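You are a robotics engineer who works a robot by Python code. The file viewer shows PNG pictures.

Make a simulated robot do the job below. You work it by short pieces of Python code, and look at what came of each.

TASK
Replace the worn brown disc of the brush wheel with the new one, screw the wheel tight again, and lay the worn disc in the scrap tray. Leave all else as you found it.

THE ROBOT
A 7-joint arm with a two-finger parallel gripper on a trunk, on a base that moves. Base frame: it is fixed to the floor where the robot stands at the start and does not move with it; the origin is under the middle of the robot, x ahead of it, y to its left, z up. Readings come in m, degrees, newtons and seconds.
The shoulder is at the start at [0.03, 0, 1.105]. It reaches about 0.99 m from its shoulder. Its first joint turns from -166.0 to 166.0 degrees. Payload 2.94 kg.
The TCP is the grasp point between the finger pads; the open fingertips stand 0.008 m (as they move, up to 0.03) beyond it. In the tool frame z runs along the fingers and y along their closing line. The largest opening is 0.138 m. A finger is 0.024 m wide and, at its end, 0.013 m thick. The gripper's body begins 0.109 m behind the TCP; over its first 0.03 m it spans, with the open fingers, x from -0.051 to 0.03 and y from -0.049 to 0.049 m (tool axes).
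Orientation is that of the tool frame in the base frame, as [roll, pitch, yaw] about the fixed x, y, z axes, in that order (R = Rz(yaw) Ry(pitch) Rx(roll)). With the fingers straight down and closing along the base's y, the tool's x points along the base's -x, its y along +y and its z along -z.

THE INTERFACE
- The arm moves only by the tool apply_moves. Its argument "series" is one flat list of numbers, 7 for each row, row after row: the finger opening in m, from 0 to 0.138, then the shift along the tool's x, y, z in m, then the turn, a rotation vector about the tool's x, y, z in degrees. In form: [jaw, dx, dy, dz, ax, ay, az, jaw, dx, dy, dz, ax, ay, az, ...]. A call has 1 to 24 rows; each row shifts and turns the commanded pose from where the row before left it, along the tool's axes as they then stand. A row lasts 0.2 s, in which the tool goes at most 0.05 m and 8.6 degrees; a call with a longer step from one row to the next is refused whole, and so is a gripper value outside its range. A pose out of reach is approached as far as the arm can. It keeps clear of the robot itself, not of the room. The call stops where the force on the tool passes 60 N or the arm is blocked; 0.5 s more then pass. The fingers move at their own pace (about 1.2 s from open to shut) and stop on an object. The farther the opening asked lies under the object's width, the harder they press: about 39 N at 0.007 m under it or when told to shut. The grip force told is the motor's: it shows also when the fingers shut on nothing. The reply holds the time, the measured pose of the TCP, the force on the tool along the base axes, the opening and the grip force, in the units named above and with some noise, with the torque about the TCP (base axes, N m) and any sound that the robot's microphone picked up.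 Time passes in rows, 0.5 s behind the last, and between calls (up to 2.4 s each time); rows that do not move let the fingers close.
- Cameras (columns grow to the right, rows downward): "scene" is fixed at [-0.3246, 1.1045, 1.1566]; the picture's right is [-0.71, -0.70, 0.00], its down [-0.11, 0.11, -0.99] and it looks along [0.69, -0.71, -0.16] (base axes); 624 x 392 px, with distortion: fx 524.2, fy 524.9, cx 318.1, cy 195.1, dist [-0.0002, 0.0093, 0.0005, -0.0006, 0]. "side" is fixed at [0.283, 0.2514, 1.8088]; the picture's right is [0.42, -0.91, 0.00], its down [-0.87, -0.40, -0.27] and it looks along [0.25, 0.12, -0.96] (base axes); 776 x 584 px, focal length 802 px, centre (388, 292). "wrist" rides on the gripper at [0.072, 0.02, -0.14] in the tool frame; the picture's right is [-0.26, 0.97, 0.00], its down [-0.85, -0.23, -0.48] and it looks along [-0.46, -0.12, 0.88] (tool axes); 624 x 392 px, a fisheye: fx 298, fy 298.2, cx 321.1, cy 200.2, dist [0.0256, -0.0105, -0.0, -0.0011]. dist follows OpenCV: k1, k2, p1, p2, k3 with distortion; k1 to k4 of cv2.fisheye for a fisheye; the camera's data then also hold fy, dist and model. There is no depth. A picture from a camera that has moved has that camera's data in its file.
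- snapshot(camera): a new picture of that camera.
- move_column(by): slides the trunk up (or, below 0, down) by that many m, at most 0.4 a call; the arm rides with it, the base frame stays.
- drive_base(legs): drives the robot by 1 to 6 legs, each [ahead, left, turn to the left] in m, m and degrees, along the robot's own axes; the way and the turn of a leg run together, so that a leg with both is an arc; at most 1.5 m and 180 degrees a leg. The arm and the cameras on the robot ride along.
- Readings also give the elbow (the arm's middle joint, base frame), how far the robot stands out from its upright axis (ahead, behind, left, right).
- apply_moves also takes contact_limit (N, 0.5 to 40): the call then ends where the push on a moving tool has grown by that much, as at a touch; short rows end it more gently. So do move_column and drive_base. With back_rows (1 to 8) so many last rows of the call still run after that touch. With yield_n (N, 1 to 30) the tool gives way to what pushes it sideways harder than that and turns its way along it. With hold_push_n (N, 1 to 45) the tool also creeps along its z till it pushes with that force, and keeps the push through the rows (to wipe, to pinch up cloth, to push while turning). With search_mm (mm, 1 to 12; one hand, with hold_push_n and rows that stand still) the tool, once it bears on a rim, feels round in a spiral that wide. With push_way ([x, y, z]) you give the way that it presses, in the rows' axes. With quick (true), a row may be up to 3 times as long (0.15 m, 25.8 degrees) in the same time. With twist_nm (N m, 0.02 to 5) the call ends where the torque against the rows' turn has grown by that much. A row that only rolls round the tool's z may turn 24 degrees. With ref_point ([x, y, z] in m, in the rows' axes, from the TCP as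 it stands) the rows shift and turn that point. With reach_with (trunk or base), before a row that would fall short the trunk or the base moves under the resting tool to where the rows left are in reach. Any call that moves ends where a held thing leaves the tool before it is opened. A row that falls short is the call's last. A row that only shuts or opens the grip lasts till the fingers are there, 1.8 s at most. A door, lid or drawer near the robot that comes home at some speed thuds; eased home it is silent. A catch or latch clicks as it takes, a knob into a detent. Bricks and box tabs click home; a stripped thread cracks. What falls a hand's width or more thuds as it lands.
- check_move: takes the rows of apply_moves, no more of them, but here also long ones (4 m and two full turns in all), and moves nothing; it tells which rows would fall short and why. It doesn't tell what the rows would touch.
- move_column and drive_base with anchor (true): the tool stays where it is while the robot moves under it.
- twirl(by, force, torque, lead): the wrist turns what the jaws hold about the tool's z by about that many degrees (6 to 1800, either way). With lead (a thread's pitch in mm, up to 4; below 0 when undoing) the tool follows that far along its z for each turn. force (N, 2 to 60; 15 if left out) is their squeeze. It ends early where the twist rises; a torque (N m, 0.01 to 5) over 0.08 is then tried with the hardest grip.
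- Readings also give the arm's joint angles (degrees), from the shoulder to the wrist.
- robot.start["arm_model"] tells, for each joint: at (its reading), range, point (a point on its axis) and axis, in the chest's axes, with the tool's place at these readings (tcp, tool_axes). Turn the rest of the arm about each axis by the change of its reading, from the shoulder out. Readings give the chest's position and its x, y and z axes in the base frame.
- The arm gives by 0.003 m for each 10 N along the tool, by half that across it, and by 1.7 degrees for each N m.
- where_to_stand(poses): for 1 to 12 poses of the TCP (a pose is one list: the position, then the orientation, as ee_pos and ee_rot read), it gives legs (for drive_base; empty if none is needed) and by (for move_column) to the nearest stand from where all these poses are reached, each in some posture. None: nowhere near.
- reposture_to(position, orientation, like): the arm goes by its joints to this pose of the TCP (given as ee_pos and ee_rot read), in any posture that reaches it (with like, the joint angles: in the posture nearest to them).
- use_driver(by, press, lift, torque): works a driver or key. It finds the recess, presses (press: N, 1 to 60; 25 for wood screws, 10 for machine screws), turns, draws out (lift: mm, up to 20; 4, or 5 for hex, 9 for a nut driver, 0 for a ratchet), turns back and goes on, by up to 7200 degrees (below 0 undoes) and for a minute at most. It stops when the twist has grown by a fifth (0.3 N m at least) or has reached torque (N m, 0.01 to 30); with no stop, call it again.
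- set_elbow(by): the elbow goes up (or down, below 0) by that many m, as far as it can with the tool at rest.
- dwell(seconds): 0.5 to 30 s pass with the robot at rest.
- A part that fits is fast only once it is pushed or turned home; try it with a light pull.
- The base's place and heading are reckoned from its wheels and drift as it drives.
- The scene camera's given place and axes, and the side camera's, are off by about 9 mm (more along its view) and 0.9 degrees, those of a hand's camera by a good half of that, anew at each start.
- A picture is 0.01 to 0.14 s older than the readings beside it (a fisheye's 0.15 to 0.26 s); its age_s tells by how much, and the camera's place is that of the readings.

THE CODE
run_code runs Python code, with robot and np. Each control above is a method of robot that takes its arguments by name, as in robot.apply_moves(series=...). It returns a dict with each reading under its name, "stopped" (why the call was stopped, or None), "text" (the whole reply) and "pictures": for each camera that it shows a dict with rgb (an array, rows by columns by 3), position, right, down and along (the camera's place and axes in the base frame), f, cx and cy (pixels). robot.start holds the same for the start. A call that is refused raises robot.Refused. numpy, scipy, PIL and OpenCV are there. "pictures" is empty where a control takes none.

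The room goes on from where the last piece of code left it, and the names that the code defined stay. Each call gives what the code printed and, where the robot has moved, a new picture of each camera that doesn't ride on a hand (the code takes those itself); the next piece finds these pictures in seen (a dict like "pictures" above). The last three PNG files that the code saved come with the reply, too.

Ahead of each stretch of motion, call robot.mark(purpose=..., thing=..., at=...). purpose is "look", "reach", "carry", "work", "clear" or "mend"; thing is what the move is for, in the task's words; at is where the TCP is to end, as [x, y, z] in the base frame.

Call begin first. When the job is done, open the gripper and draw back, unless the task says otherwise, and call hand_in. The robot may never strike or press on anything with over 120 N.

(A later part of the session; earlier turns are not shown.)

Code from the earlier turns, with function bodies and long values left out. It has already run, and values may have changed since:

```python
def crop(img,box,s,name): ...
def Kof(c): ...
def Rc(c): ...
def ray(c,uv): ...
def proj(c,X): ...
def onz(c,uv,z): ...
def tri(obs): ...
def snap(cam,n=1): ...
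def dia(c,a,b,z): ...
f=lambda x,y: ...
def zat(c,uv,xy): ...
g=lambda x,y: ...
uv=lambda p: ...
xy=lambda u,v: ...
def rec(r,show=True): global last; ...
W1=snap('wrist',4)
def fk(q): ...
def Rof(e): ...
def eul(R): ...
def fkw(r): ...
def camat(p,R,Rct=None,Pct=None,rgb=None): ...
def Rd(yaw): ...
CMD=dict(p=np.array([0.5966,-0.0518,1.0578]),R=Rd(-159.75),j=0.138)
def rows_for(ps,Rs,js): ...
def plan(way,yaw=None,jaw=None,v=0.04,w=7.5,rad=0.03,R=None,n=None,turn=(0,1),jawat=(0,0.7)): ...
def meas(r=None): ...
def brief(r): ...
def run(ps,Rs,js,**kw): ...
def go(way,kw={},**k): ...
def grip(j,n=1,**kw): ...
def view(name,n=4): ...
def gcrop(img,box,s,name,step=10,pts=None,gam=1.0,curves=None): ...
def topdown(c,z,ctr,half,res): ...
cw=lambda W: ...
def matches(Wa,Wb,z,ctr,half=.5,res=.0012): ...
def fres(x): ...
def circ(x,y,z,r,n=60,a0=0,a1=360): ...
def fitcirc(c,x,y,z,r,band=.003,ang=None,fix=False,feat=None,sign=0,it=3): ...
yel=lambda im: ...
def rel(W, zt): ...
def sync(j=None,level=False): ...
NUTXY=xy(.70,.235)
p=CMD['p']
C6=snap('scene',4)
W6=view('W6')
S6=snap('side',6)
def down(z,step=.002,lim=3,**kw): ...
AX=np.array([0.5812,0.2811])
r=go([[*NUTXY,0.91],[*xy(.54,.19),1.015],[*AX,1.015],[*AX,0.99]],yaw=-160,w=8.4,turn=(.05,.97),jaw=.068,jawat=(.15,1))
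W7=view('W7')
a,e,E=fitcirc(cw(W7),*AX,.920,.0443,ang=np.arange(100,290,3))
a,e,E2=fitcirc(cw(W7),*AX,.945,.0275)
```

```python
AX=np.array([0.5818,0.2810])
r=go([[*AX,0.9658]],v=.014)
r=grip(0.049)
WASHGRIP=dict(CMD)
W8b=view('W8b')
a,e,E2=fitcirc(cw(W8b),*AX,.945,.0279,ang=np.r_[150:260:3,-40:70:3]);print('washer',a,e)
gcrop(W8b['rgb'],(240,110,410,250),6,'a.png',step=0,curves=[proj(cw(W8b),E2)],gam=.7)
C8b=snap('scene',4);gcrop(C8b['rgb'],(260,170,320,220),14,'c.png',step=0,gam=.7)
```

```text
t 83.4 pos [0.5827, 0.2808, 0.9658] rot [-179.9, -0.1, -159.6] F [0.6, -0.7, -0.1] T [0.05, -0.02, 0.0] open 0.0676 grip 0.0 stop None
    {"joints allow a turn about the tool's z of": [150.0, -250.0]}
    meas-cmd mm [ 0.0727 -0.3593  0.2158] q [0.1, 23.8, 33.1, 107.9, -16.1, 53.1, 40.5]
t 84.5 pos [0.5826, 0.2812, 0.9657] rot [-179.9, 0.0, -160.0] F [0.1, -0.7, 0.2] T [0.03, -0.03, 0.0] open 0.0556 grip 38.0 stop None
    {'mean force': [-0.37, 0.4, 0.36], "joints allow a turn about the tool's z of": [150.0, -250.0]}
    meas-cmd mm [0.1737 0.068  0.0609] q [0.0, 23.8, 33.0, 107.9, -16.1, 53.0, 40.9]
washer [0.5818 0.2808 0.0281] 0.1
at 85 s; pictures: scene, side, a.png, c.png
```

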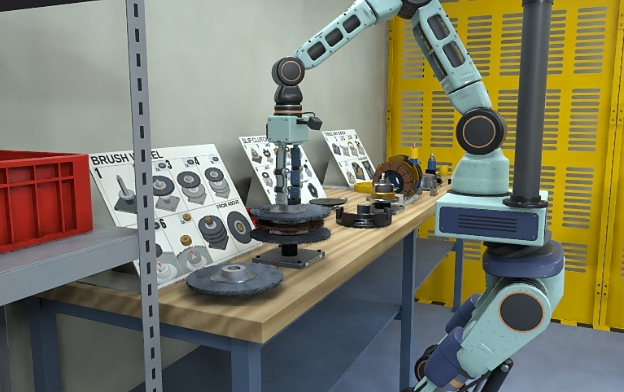

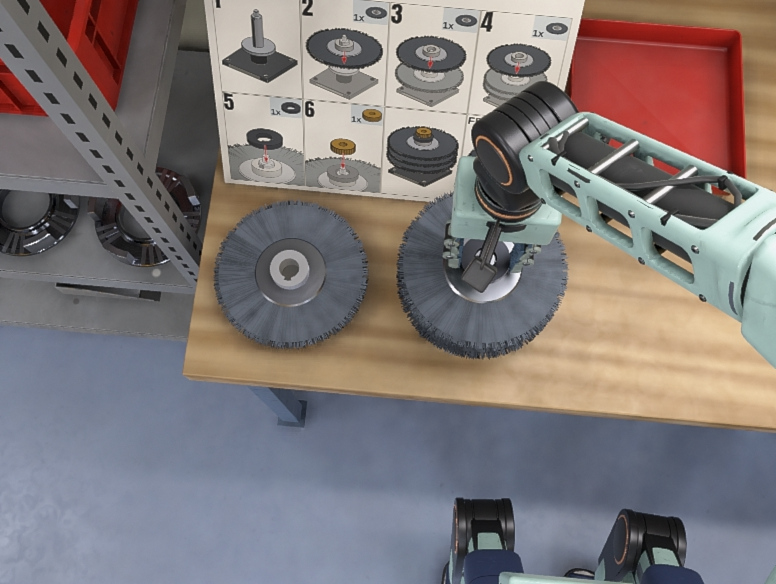

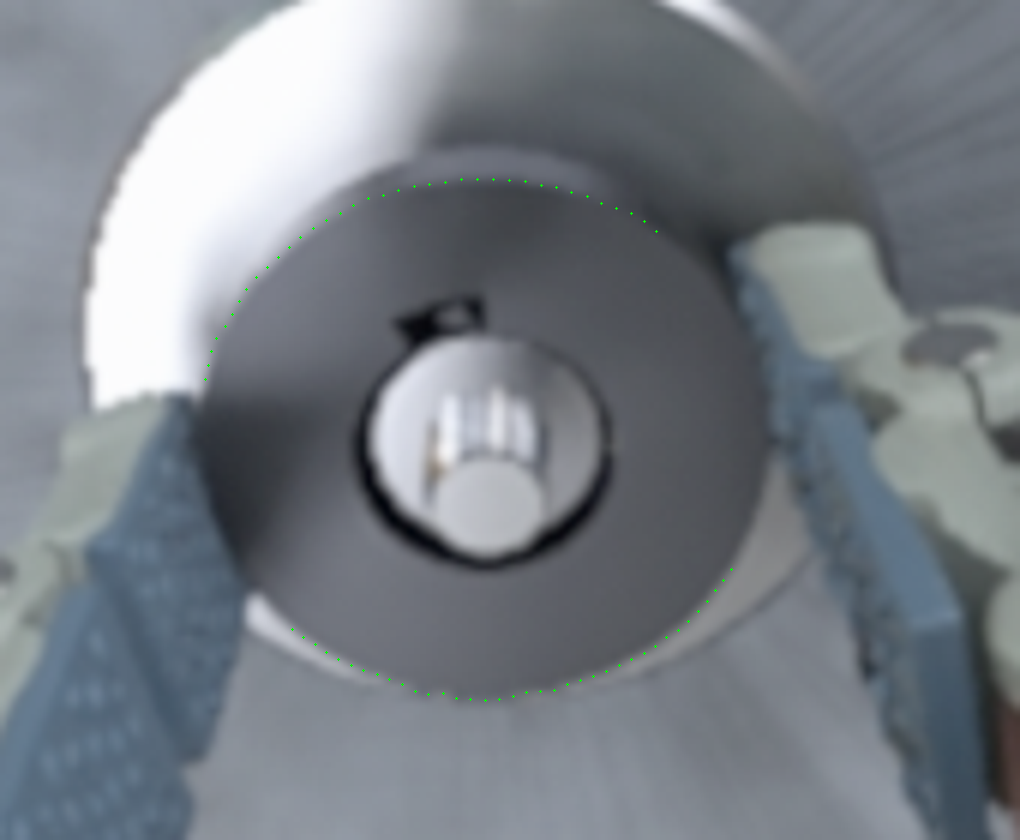

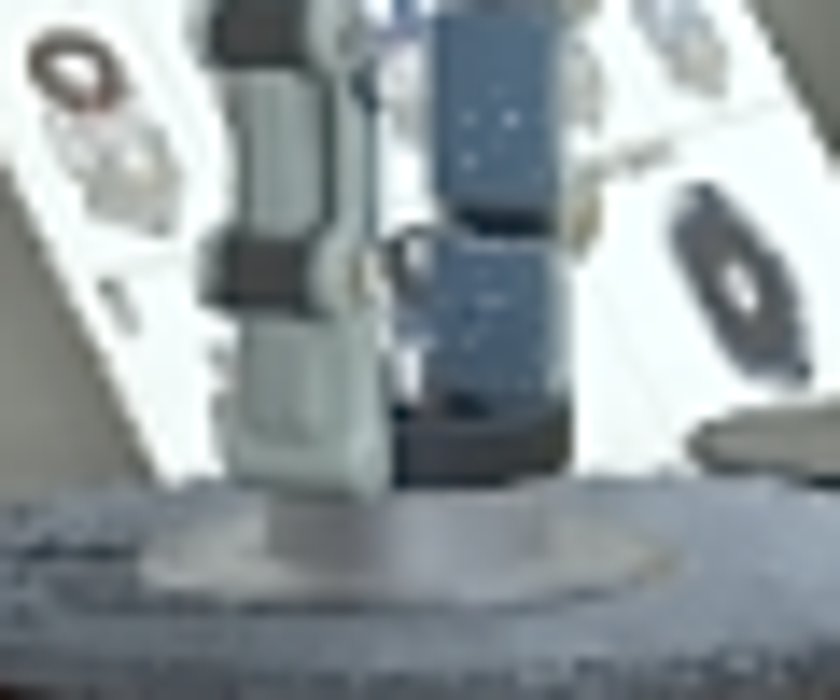

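```python
WXY=xy(.52,.247)
robot.mark(purpose='carry',thing='washer of the brush wheel',at=[*WXY,0.830])
def chain(*segs):
    keep=dict(CMD);ps=[];Rs=[];js=[]
    for s in segs:
        if isinstance(s,dict): a,b,c=plan(**s)
        else: a=[np.array(x,float) for x in s];b=[CMD['R']]*len(a);c=[CMD['j']]*len(a)
        ps+=a;Rs+=b;js+=c;CMD.update(p=a[-1],R=b[-1],j=c[-1])
    CMD.update(keep);return ps,Rs,js
r=run(*chain([[*AX,.969],[*AX,.975],[*AX,.984]],dict(way=[[*AX,1.02],[*WXY,1.0],[*WXY,.838]],rad=.035)))
if not r['stopped'] and r['opening']>.053:
    r=down(.824,.002,2.5)
W9=view('W9');crop(W9['rgb'],(0,0,624,392),2,'a.png')
S9=snap('side',6);gcrop(S9['rgb'],(450,225,520,295),14,'b.png',step=0,gam=1.3)
```

```text
t 87.9 pos [0.7468, 0.1542, 0.8372] rot [-179.9, 0.0, -160.0] F [0.7, 0.7, -2.1] T [-0.04, 0.0, 0.0] open 0.0556 grip 38.3 stop None
    {"joints allow a turn about the tool's z of": [210.0, -220.0]}
    meas-cmd mm [ 0.8114 -1.6113 -0.3497] q [13.6, 43.5, 23.0, 98.3, -23.5, 43.0, 21.5]
t 89.7 pos [0.7456, 0.1549, 0.83] rot [-179.9, -0.1, -160.0] F [0.0, -0.3, 0.4] T [0.07, 0.01, 0.01] open 0.0556 grip 38.3 stop stopped in row 6: the force on the tool changed by as much as was asked; the commanded pose now lies on the row's line, as far along as the tool got
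    {"joints allow a turn about the tool's z of": [210.0, -220.0], 'stopped in row 6': "the force on the tool changed by as much as was asked; the commanded pose now lies on the row's line, as far along as the tool got"}
    meas-cmd mm [ 0.3572 -1.5518  5.7594] q [13.3, 44.5, 22.5, 98.1, -23.7, 42.3, 21.7]
at 90 s; pictures: scene, side, a.png, b.png
```

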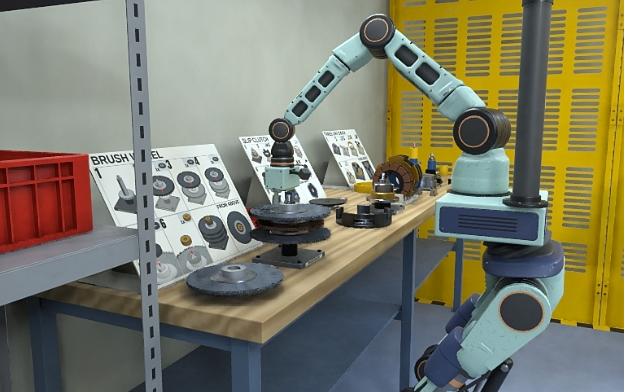

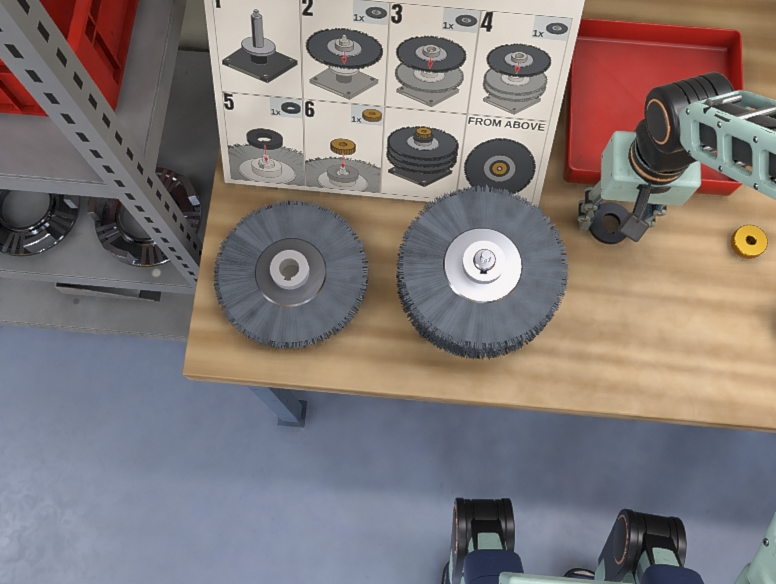

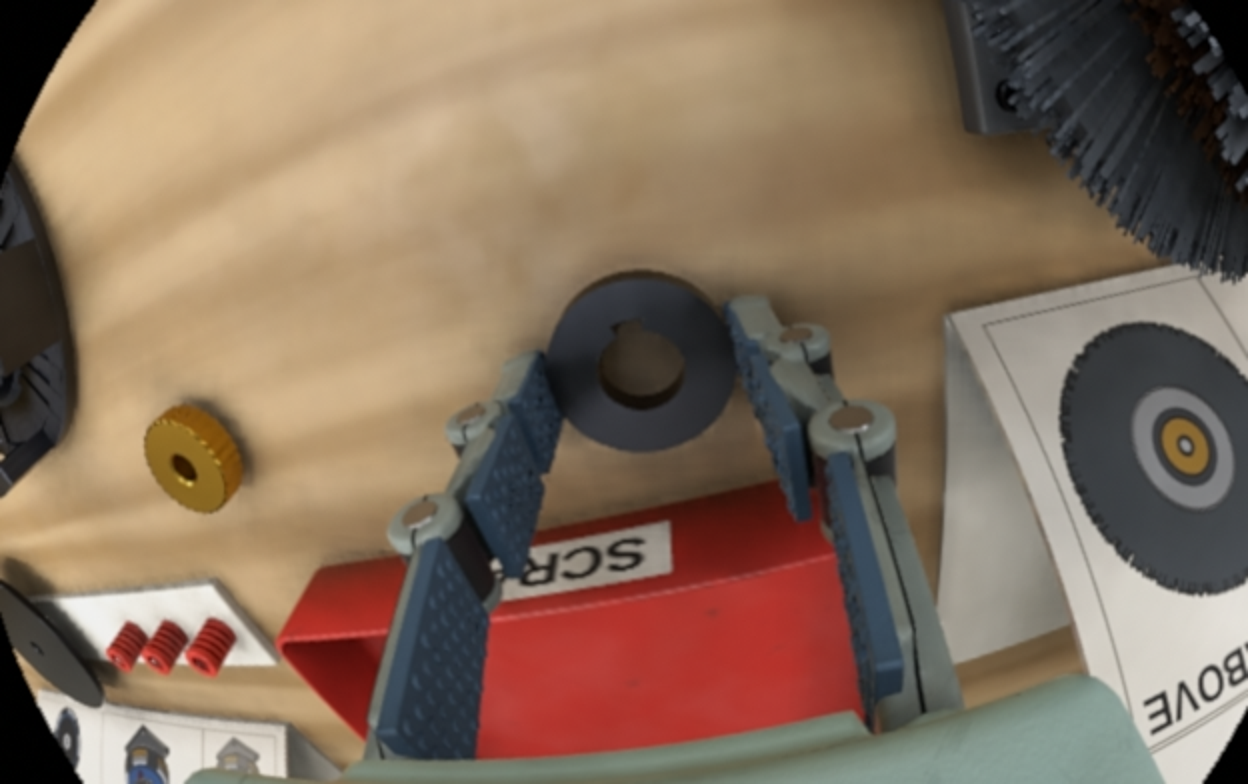

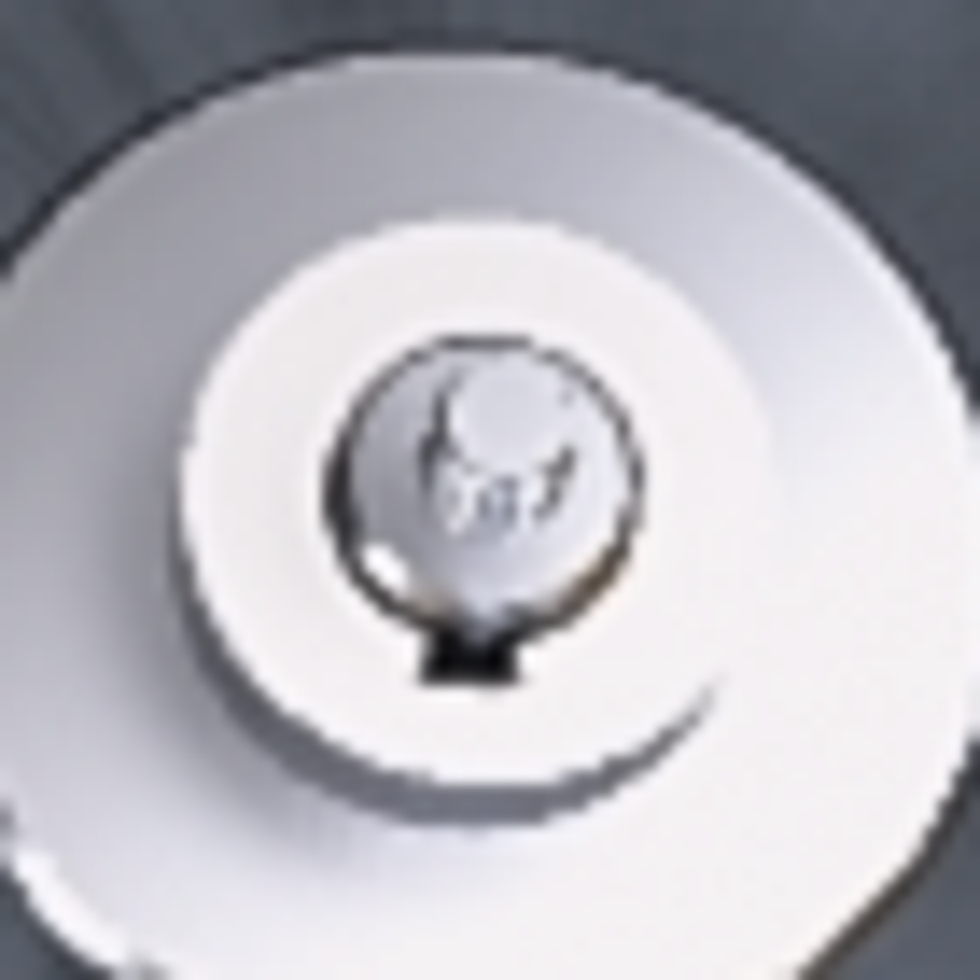

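```python
WASHPOSE=dict(CMD);WASHMEAS=meas()
robot.mark(purpose='clear',thing='washer of the brush wheel',at=[*WXY,0.9])
grip(0.064)
robot.mark(purpose='reach',thing='top disc of the brush wheel',at=[*AX,0.953])
r=go([[*WXY,1.0],[*AX,1.015],[*AX,0.98]],rad=.035)
W10=view('W10');print(W10['position'],cw(W10)['position'])
a,e,E=fitcirc(cw(W10),*AX,.920,.0443,ang=np.arange(100,290,3));print('flange',a,e)
a,e,E2=fitcirc(cw(W10),*AX,.935,.0248);print('hub',a,e)
gcrop(W10['rgb'],(250,90,400,230),7,'a.png',step=0,curves=[proj(cw(W10),E),proj(cw(W10),E2)],gam=1)
```

```text
t 90.2 pos [0.7456, 0.1548, 0.83] rot [-179.9, -0.1, -160.0] F [-0.8, -0.2, 0.2] T [0.01, -0.02, 0.02] open 0.0639 grip 0.1 stop None
    {'mean force': [0.07, 0.07, 0.16], "joints allow a turn about the tool's z of": [210.0, -220.0]}
    meas-cmd mm [ 0.3586 -1.6291  0.    ] q [13.3, 44.5, 22.5, 98.1, -23.7, 42.3, 21.7]
t 93.1 pos [0.5802, 0.2796, 0.9802] rot [-179.8, -0.1, -160.1] F [-0.5, 0.0, -0.3] T [0.04, -0.01, 0.0] open 0.0639 grip 0.0 stop None
    {"joints allow a turn about the tool's z of": [150.0, -250.0]}
    meas-cmd mm [-1.6208 -1.3541  0.0688] q [0.3, 22.4, 33.2, 107.3, -14.9, 54.8, 40.1]
[0.5065 0.273  1.1186] [0.5069 0.2753 1.1172]
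flange [0.5824 0.2812 0.0443] 0.09
hub [0.5819 0.2814 0.024 ] 0.04
at 93 s; pictures: scene, side, a.png
```

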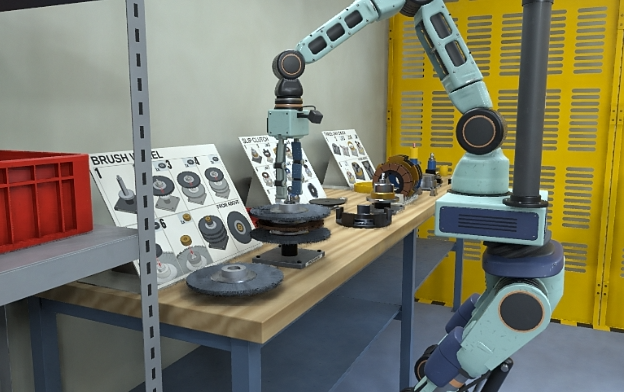

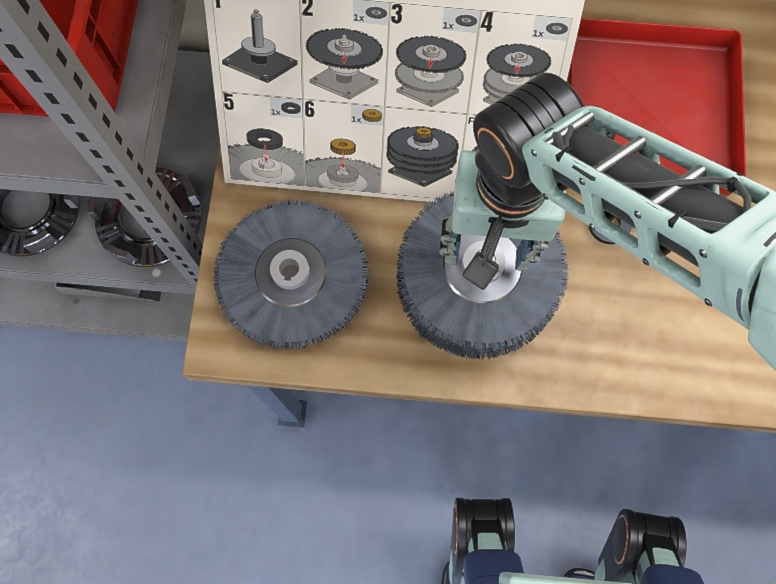

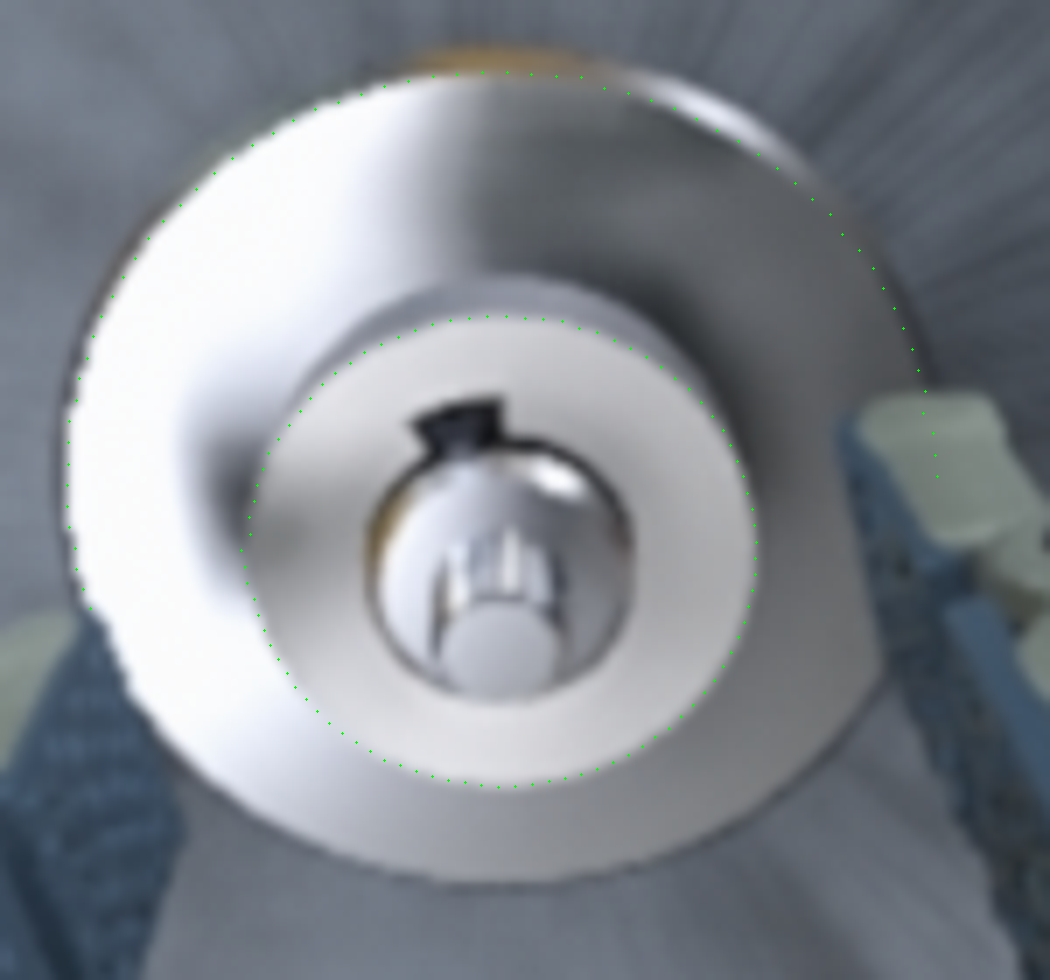

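```python
AX=np.array([0.5819,0.2812])
r=go([[*AX,0.953]],v=.014)
r=grip(0.040)
D3GRIP=dict(CMD);W11=view('W11')
print('hub',fitcirc(cw(W11),*AX,.935,.024,ang=np.r_[150:260:3,-40:70:3])[:2])
robot.mark(purpose='carry',thing='top disc of the brush wheel',at=[*xy(.60,.11),0.846])
if abs(r['opening']-.048)<.003:
    r=go([[*AX,1.022]],v=.012,kw=dict(contact_limit=20))
W12=view('W12')
print('hub',fitcirc(cw(W12),*AX,CMD['p'][2]-.018,.024,ang=np.r_[150:260:3,-40:70:3])[:2])
crop(W12['rgb'],(0,0,624,392),2,'a.png')
C12=snap('scene',4);gcrop(C12['rgb'],(240,150,340,250),10,'c.png',step=0,gam=.7)
```

```text
t 94.3 pos [0.5823, 0.2806, 0.9532] rot [-179.9, -0.1, -160.0] F [-0.9, -1.2, -0.2] T [0.02, 0.0, 0.01] open 0.0639 grip 0.0 stop None
    {"joints allow a turn about the tool's z of": [200.0, -250.0]}
    meas-cmd mm [ 0.2387 -0.4002  0.1632] q [-0.9, 25.0, 31.9, 108.6, -16.8, 51.1, 41.5]
t 96.0 pos [0.5823, 0.2808, 0.9533] rot [-179.9, -0.1, -160.0] F [-0.5, 1.1, -0.9] T [-0.03, -0.01, 0.0] open 0.0476 grip 38.9 stop None
    {'mean force': [-0.22, 0.07, -0.06], "joints allow a turn about the tool's z of": [200.0, -250.0]}
    meas-cmd mm [ 0.2387 -0.2502  0.2029] q [-0.9, 25.0, 31.9, 108.6, -16.8, 51.1, 41.5]
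hub (array([0.5822, 0.281 , 0.0243]), 0.04)
t 99.4 pos [0.5823, 0.2812, 1.022] rot [-179.9, -0.1, -160.0] F [0.3, -0.2, -3.2] T [-0.01, -0.02, 0.05] open 0.0476 grip 38.6 stop None
    {"joints allow a turn about the tool's z of": [140.0, -250.0]}
    meas-cmd mm [-0.1732  0.1084  0.1168] q [0.8, 19.1, 33.6, 103.8, -12.0, 60.8, 37.7]
hub (array([0.5822, 0.2811, 0.0243]), 0.04)
at 99 s; pictures: scene, side, a.png, c.png
```

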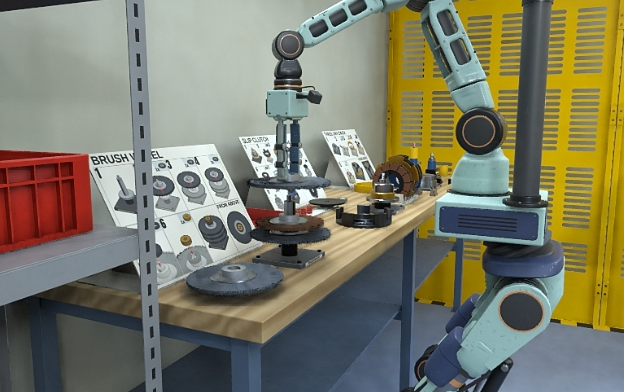

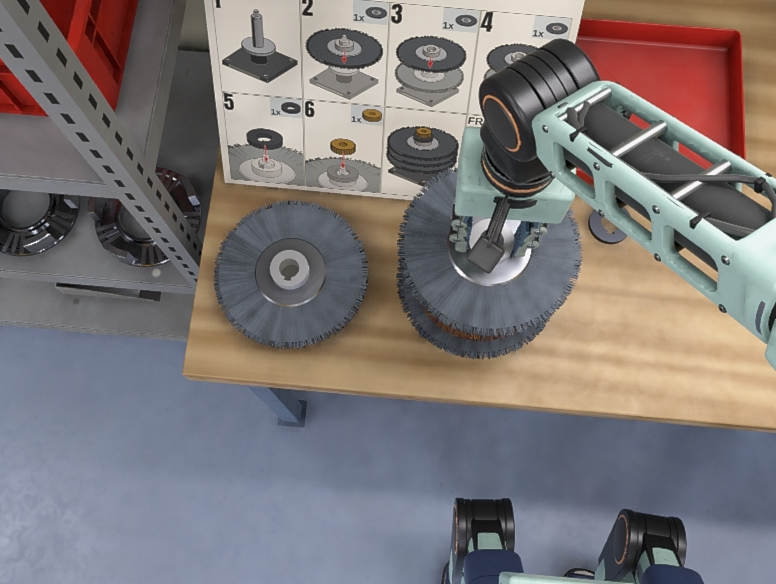

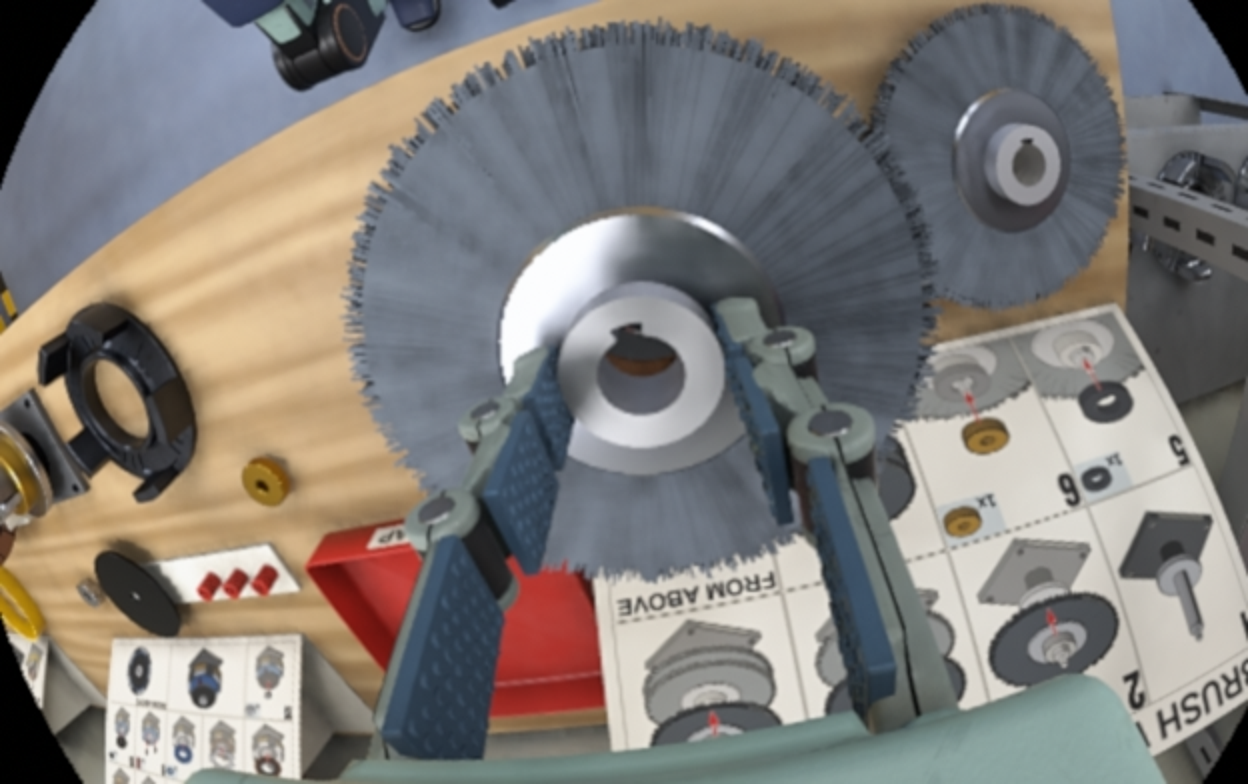

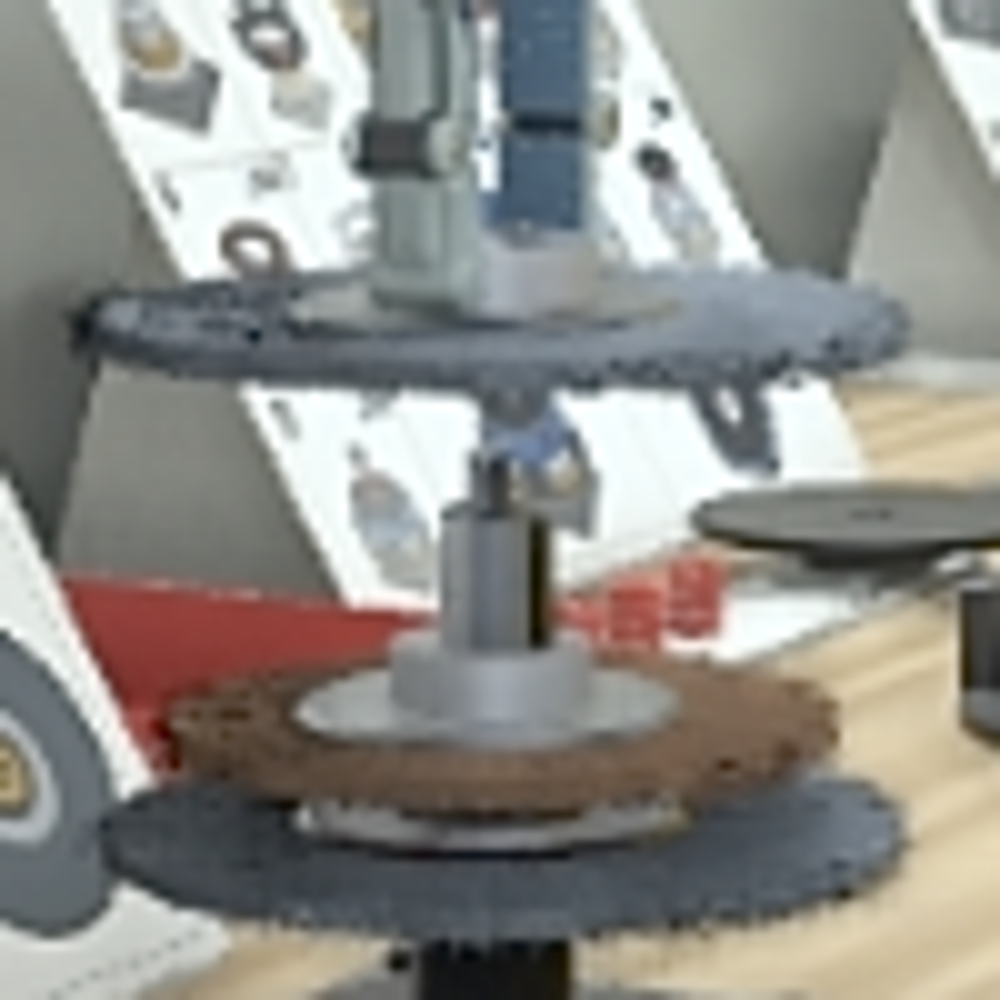

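```python
DXY=xy(.598,.11)
r=go([[*DXY,1.022],[*DXY,.859]],rad=.06,v=.036)
if not r['stopped']: r=down(.837,.002,3.5)
W13=view('W13');crop(W13['rgb'],(0,0,624,392),2,'a.png')
print('hub',fitcirc(cw(W13),*DXY,CMD['p'][2]-.018,.024,ang=np.r_[150:260:3,-40:70:3])[:2],DXY)
S13=snap('side',6);gcrop(S13['rgb'],(450,230,520,300),14,'b.png',step=0,gam=1)
```

```text
t 102.4 pos [0.6429, 0.0349, 0.8578] rot [-179.9, -0.1, -160.0] F [-0.6, 0.2, -3.6] T [0.03, 0.03, 0.02] open 0.0476 grip 38.7 stop None
    {"joints allow a turn about the tool's z of": [240.0, -220.0]}
    meas-cmd mm [ 0.1731 -1.3615 -0.7155] q [23.5, 25.5, 18.7, 126.3, -16.2, 30.4, 7.9]
t 105.0 pos [0.6448, 0.0349, 0.8426] rot [-179.9, -0.1, -160.0] F [0.3, -0.5, -2.9] T [-0.01, 0.01, -0.02] open 0.0476 grip 38.3 stop stopped in row 11: the force on the tool changed by as much as was asked; the commanded pose now lies on the row's line, as far along as the tool got
    {"joints allow a turn about the tool's z of": [240.0, -220.0], 'stopped in row 11': "the force on the tool changed by as much as was asked; the commanded pose now lies on the row's line, as far along as the tool got"}
    meas-cmd mm [ 0.9258 -1.4027  5.6067] q [22.3, 27.8, 17.3, 126.4, -17.4, 28.1, 9.1]
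hub (array([0.6436, 0.036 , 0.0243]), 0.05) [0.6432 0.0361]
at 105 s; pictures: scene, side, a.png, b.png
```

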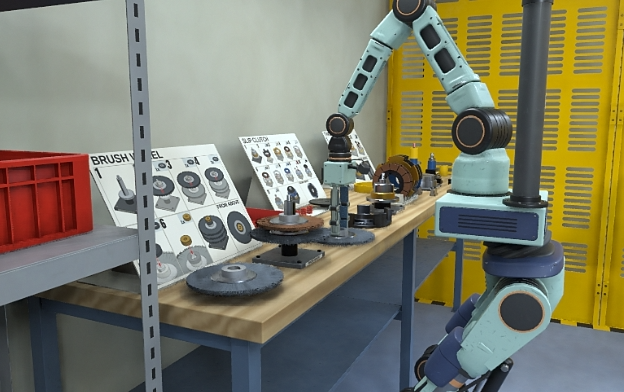

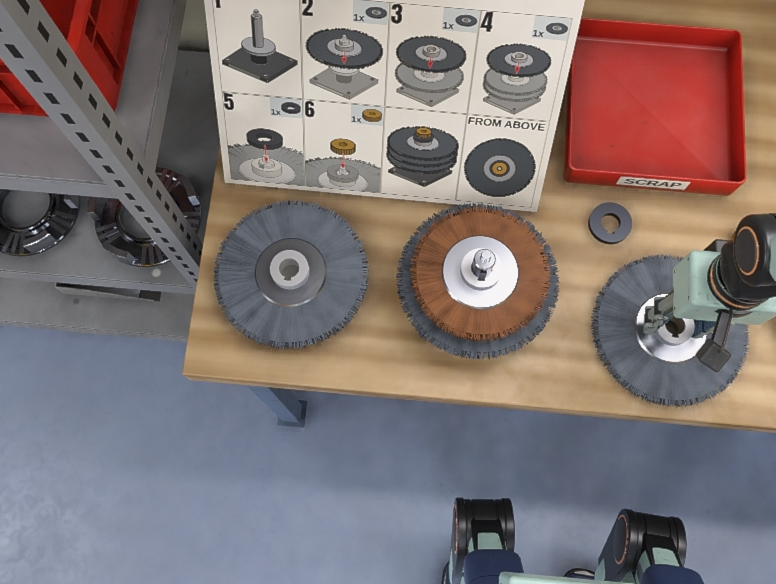

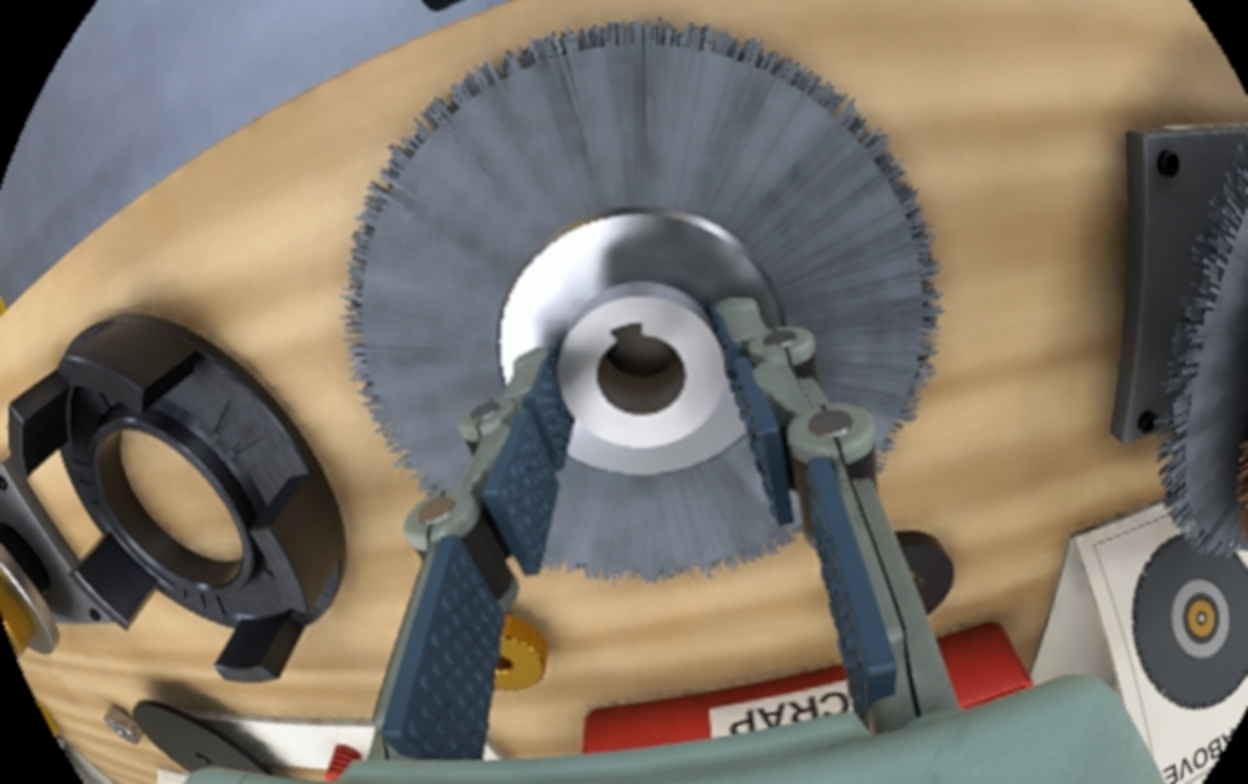

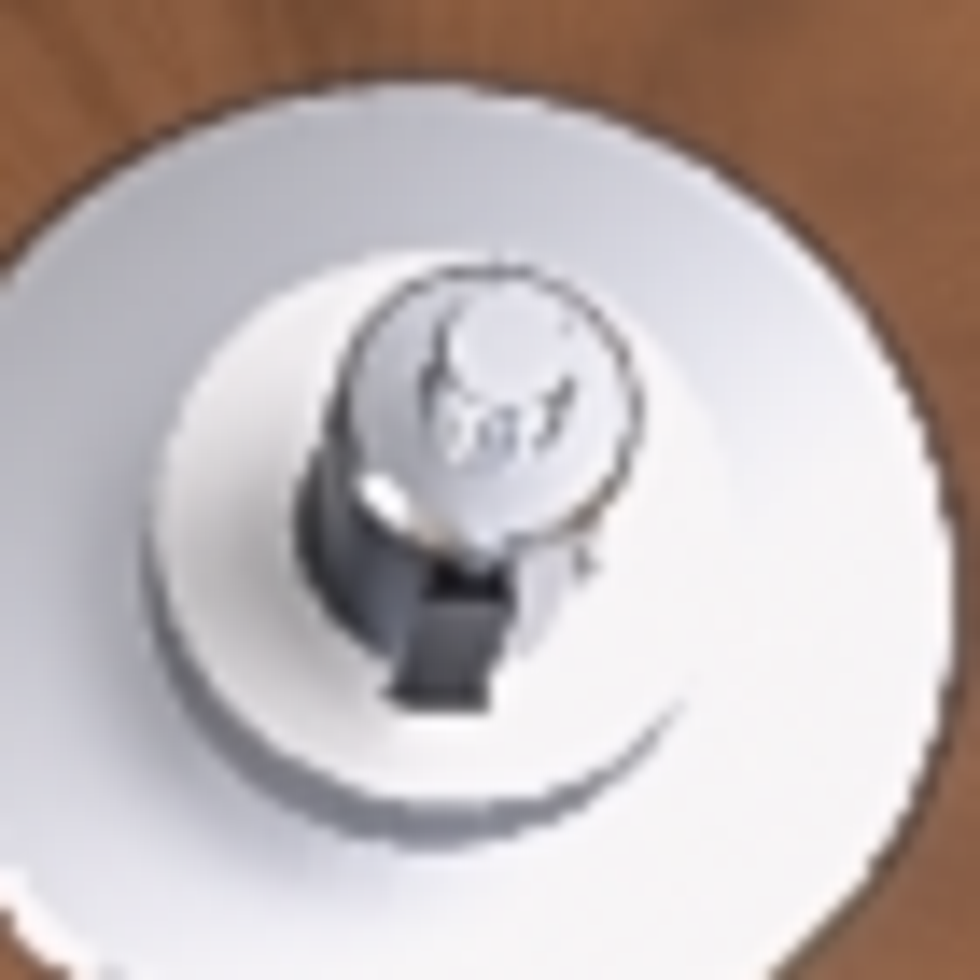

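```python
D3POSE=dict(CMD)
robot.mark(purpose='clear',thing='top disc of the brush wheel',at=[*DXY,0.9])
grip(0.062)
robot.mark(purpose='reach',thing='worn brown disc',at=[*AX,0.927])
r=go([[*DXY,0.96],[*xy(.45,.125),1.015],[*AX,1.015],[*AX,0.955]],rad=.03)
W14=view('W14')
for zt in (.907,.909,.911):
    a,e,E=fitcirc(cw(W14),*AX,zt-.015,.0443,ang=np.arange(100,290,3));print('flange',a,e)
    a,e,E2=fitcirc(cw(W14),*AX,zt,.024,ang=np.arange(50,320,3));print('hub',a,e)
gcrop(W14['rgb'],(250,90,400,230),7,'a.png',step=0,curves=[proj(cw(W14),E),proj(cw(W14),E2)],gam=1)
```

```text
t 105.6 pos [0.6432, 0.0347, 0.8432] rot [-179.9, -0.1, -160.0] F [-0.1, -0.3, 0.7] T [0.03, 0.01, -0.03] open 0.0623 grip 0.0 stop None
    {'mean force': [-0.08, -0.06, -1.21], "joints allow a turn about the tool's z of": [240.0, -220.0]}
    meas-cmd mm [ 0.0071 -0.9834  0.3909] q [22.1, 27.8, 17.3, 126.4, -17.5, 28.1, 9.2]
t 108.7 pos [0.581, 0.2809, 0.9554] rot [-179.8, -0.1, -160.0] F [-0.3, 0.0, 0.6] T [-0.02, 0.01, 0.01] open 0.0623 grip 0.0 stop None
    {"joints allow a turn about the tool's z of": [200.0, -250.0]}
    meas-cmd mm [-0.5271 -0.5059  0.3323] q [-1.1, 24.6, 31.7, 108.5, -16.3, 51.6, 41.2]
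flange [0.5819 0.2804 0.0445] 0.08
hub [0.5814 0.2806 0.0241] 0.06
flange [0.5812 0.2803 0.0441] 0.08
hub [0.5806 0.2806 0.0239] 0.05
flange [0.5804 0.2803 0.0436] 0.08
hub [0.5798 0.2805 0.0236] 0.05
at 109 s; pictures: scene, side, a.png
```

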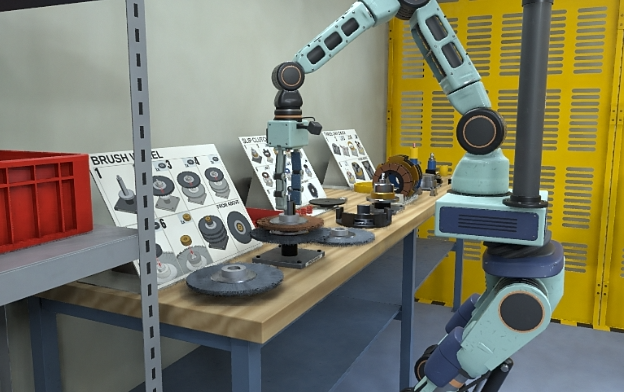

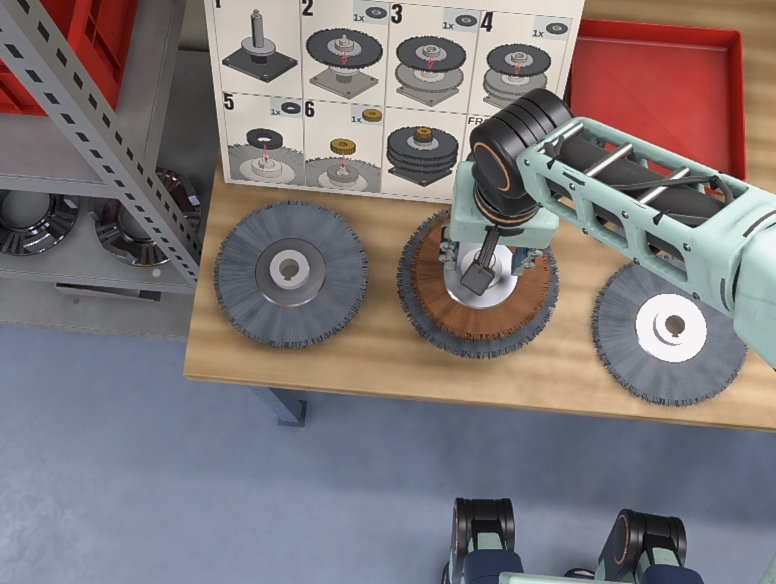

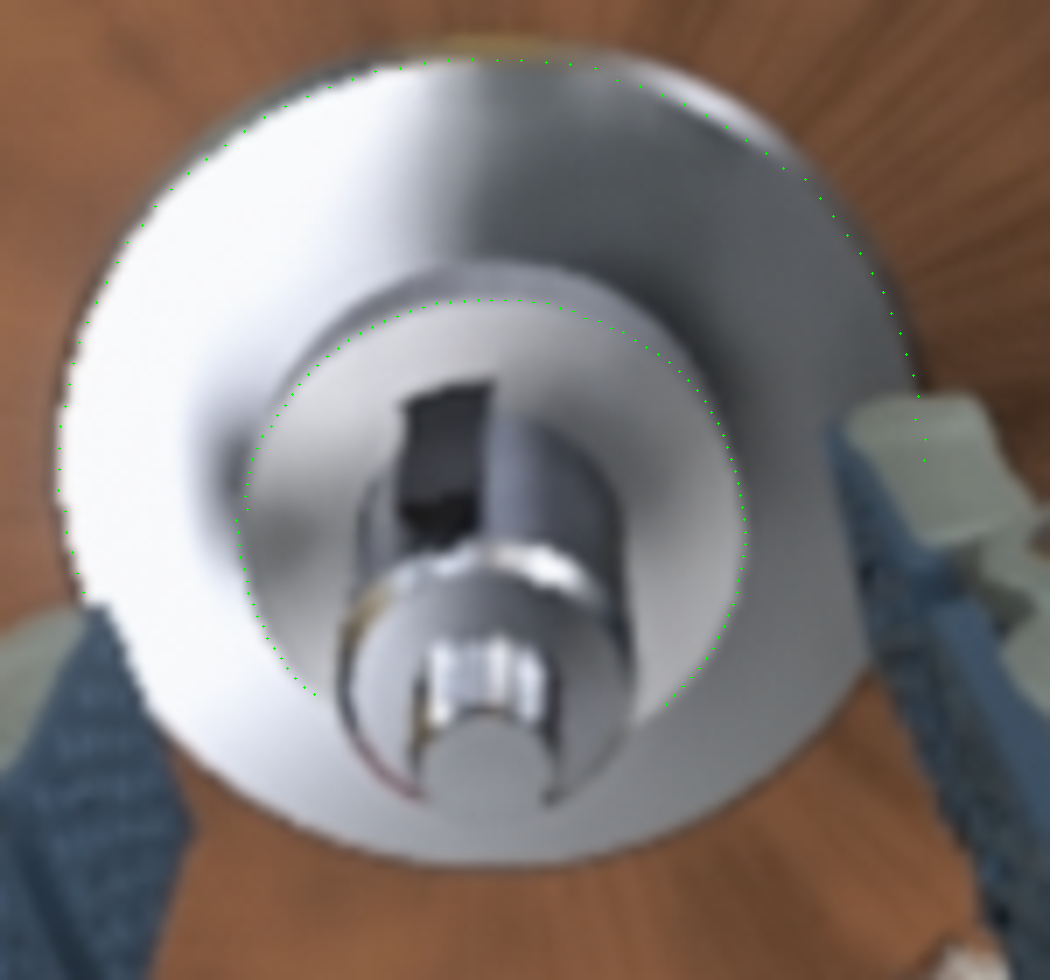

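```python
AX=np.array([0.5812,0.2806])
r=go([[*AX,0.926]],v=.014)
r=grip(0.040)
D2GRIP=dict(CMD);W15=view('W15')
print('hub',fitcirc(cw(W15),*AX,.908,.024,ang=np.r_[130:280:3,-50:-25:3,40:70:3])[:2])
TXY=xy(.572,.418)
robot.mark(purpose='carry',thing='worn brown disc',at=[*TXY,0.847])
if abs(r['opening']-.048)<.003:
    r=go([[*AX,1.022]],v=.012,kw=dict(contact_limit=20))
W16=view('W16',8);S16=snap('side',8);C16=snap('scene',8)
print('hub',fitcirc(cw(W16),*AX,CMD['p'][2]-.018,.024,ang=np.r_[150:260:3,-40:70:3])[:2])
crop(W16['rgb'],(0,0,624,392),2,'a.png')
X,e=tri([(cw(W1),(706/2,565/2)),(cw(W6),(395/2,408/2)),(cw(W9),(282/2,640/2))]);print('tray corner',X,uv(X),e)
print('tray',[uv(onz(cw(W1),(a/2,b/2),X[2])) for a,b in [(706,565),(968,497),(948,655),(745,708)]])
ps,Rs,js=plan([[*xy(.572,.24),1.0],[*TXY,.93],[*TXY,.84]],rad=.06);print(len(ps))
print(robot.check_move(series=[float(x) for row in rows_for(ps,Rs,js) for x in row])['text'])
```

```text
t 109.9 pos [0.58, 0.2808, 0.9251] rot [-179.8, -0.1, -160.0] F [-0.6, 0.0, -0.3] T [0.04, -0.01, 0.0] open 0.0623 grip 0.0 stop None
    {"joints allow a turn about the tool's z of": [200.0, -250.0]}
    meas-cmd mm [-0.2984 -0.3938 -0.5317] q [-2.4, 27.3, 30.1, 110.1, -18.3, 47.5, 42.7]
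t 111.0 pos [0.5799, 0.281, 0.925] rot [-179.9, -0.1, -160.0] F [-0.7, 2.4, -0.1] T [0.0, 0.01, -0.02] open 0.0478 grip 38.1 stop None
    {'mean force': [-0.52, 0.8, 0.09], "joints allow a turn about the tool's z of": [200.0, -250.0]}
    meas-cmd mm [-0.4467  0.123  -0.5811] q [-2.4, 27.3, 30.1, 110.1, -18.2, 47.4, 42.6]
hub (array([0.583 , 0.281 , 0.0245]), 0.07)
t 115.3 pos [0.5798, 0.2799, 1.0219] rot [-179.9, -0.1, -160.0] F [-0.7, -0.4, -3.1] T [0.0, 0.01, -0.02] open 0.0478 grip 37.8 stop None
    {"joints allow a turn about the tool's z of": [140.0, -250.0]}
    meas-cmd mm [-0.4559 -0.5494  0.0204] q [0.3, 18.7, 32.8, 104.0, -11.5, 60.7, 37.2]
hub (array([0.583 , 0.2809, 0.0244]), 0.04)
tray corner [0.8567 0.0233 0.8409] [0.6825 0.3064] [array([-0.2, -1. ]), array([-3.3,  1.1]), array([-0.9, -0.2])]
tray [array([0.6826, 0.3088]), array([0.4554, 0.3045]), array([0.4558, 0.5304]), array([0.6828, 0.5374])]
15
every row is in reach
at 115 s; pictures: scene, side, a.png
```

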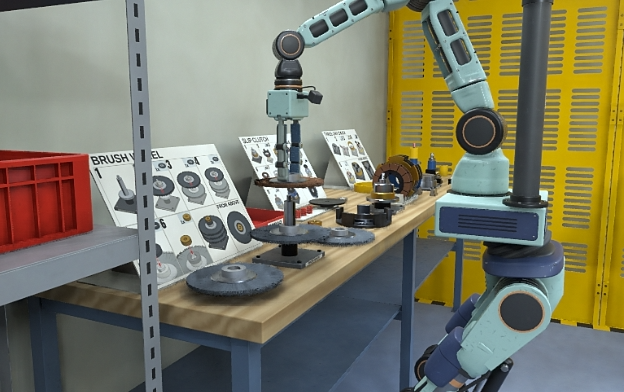

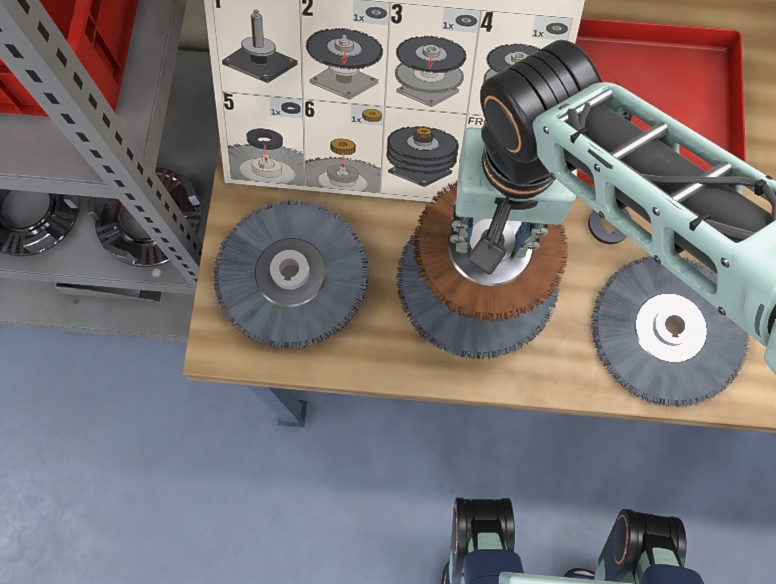

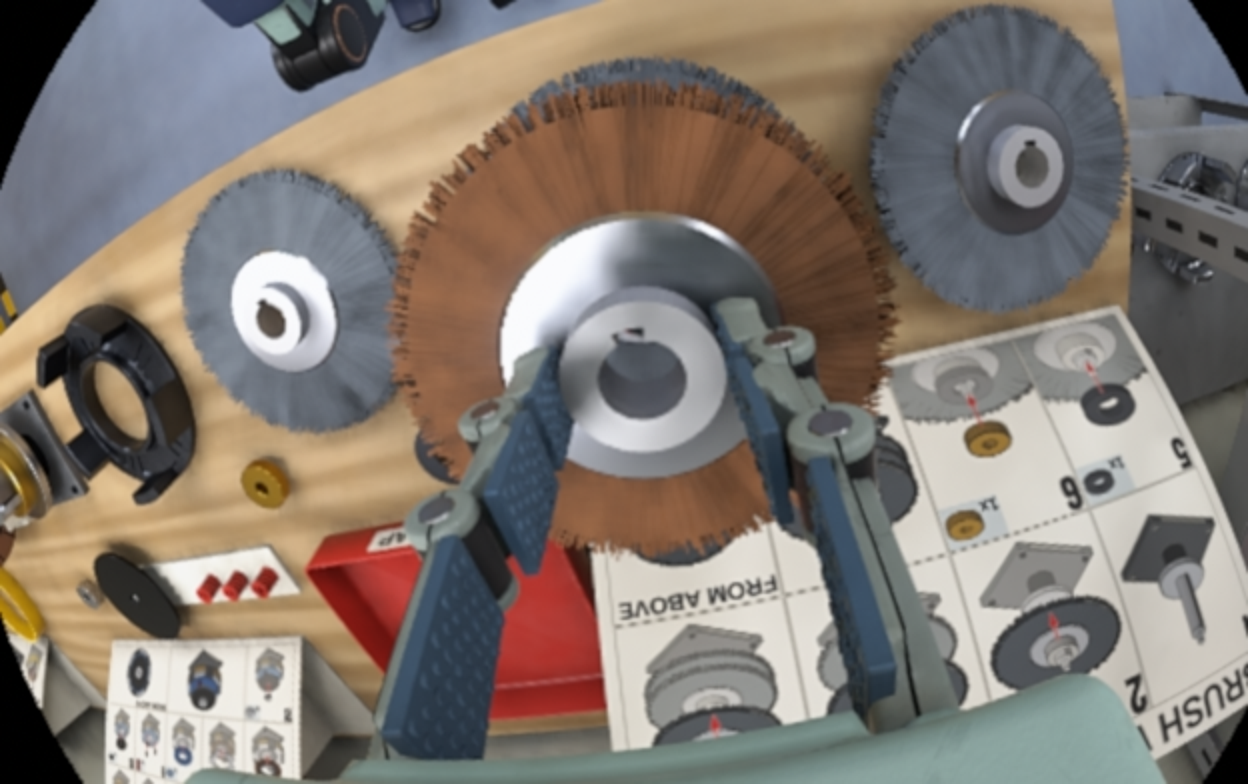

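```python
TXY=xy(.569,.416)
r=go([[*xy(.569,.19),1.022],[*TXY,.94],[*TXY,.858]],rad=.06,v=.038)
W17=view('W17');crop(W17['rgb'],(0,0,624,392),2,'a.png')
if not r['stopped'] and r['ft_force'][2]<-1.5: r=down(.838,.002,4)
S17=snap('side',8);gcrop(S17['rgb'],(445,235,515,305),14,'b.png',step=0,gam=1)
C17=snap('scene',8);gcrop(C17['rgb'],(260,185,320,240),16,'c.png',step=0,gam=.8)
```

```text
t 119.0 pos [0.9212, 0.1674, 0.8587] rot [-179.7, 0.1, -160.1] F [-0.1, 0.6, -3.1] T [-0.01, -0.02, 0.0] open 0.0478 grip 38.4 stop None
    {"joints allow a turn about the tool's z of": [180.0, -190.0]}
    meas-cmd mm [ 0.4589 -0.0945  0.4211] q [8.4, 67.4, 19.0, 43.7, -18.8, 71.0, 5.8]
t 121.3 pos [0.9218, 0.1667, 0.8463] rot [-179.7, 0.0, -160.1] F [-0.1, -0.2, -1.8] T [0.05, 0.01, -0.01] open 0.0478 grip 38.1 stop stopped in row 9: the force on the tool changed by as much as was asked; the commanded pose now lies on the row's line, as far along as the tool got
    {"joints allow a turn about the tool's z of": [180.0, -190.0], 'stopped in row 9': "the force on the tool changed by as much as was asked; the commanded pose now lies on the row's line, as far along as the tool got"}
    meas-cmd mm [ 1.2086 -0.491   8.3283] q [8.3, 68.4, 18.7, 43.6, -18.8, 70.0, 5.8]
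at 121 s; pictures: scene, side, a.png, b.png, c.png
```

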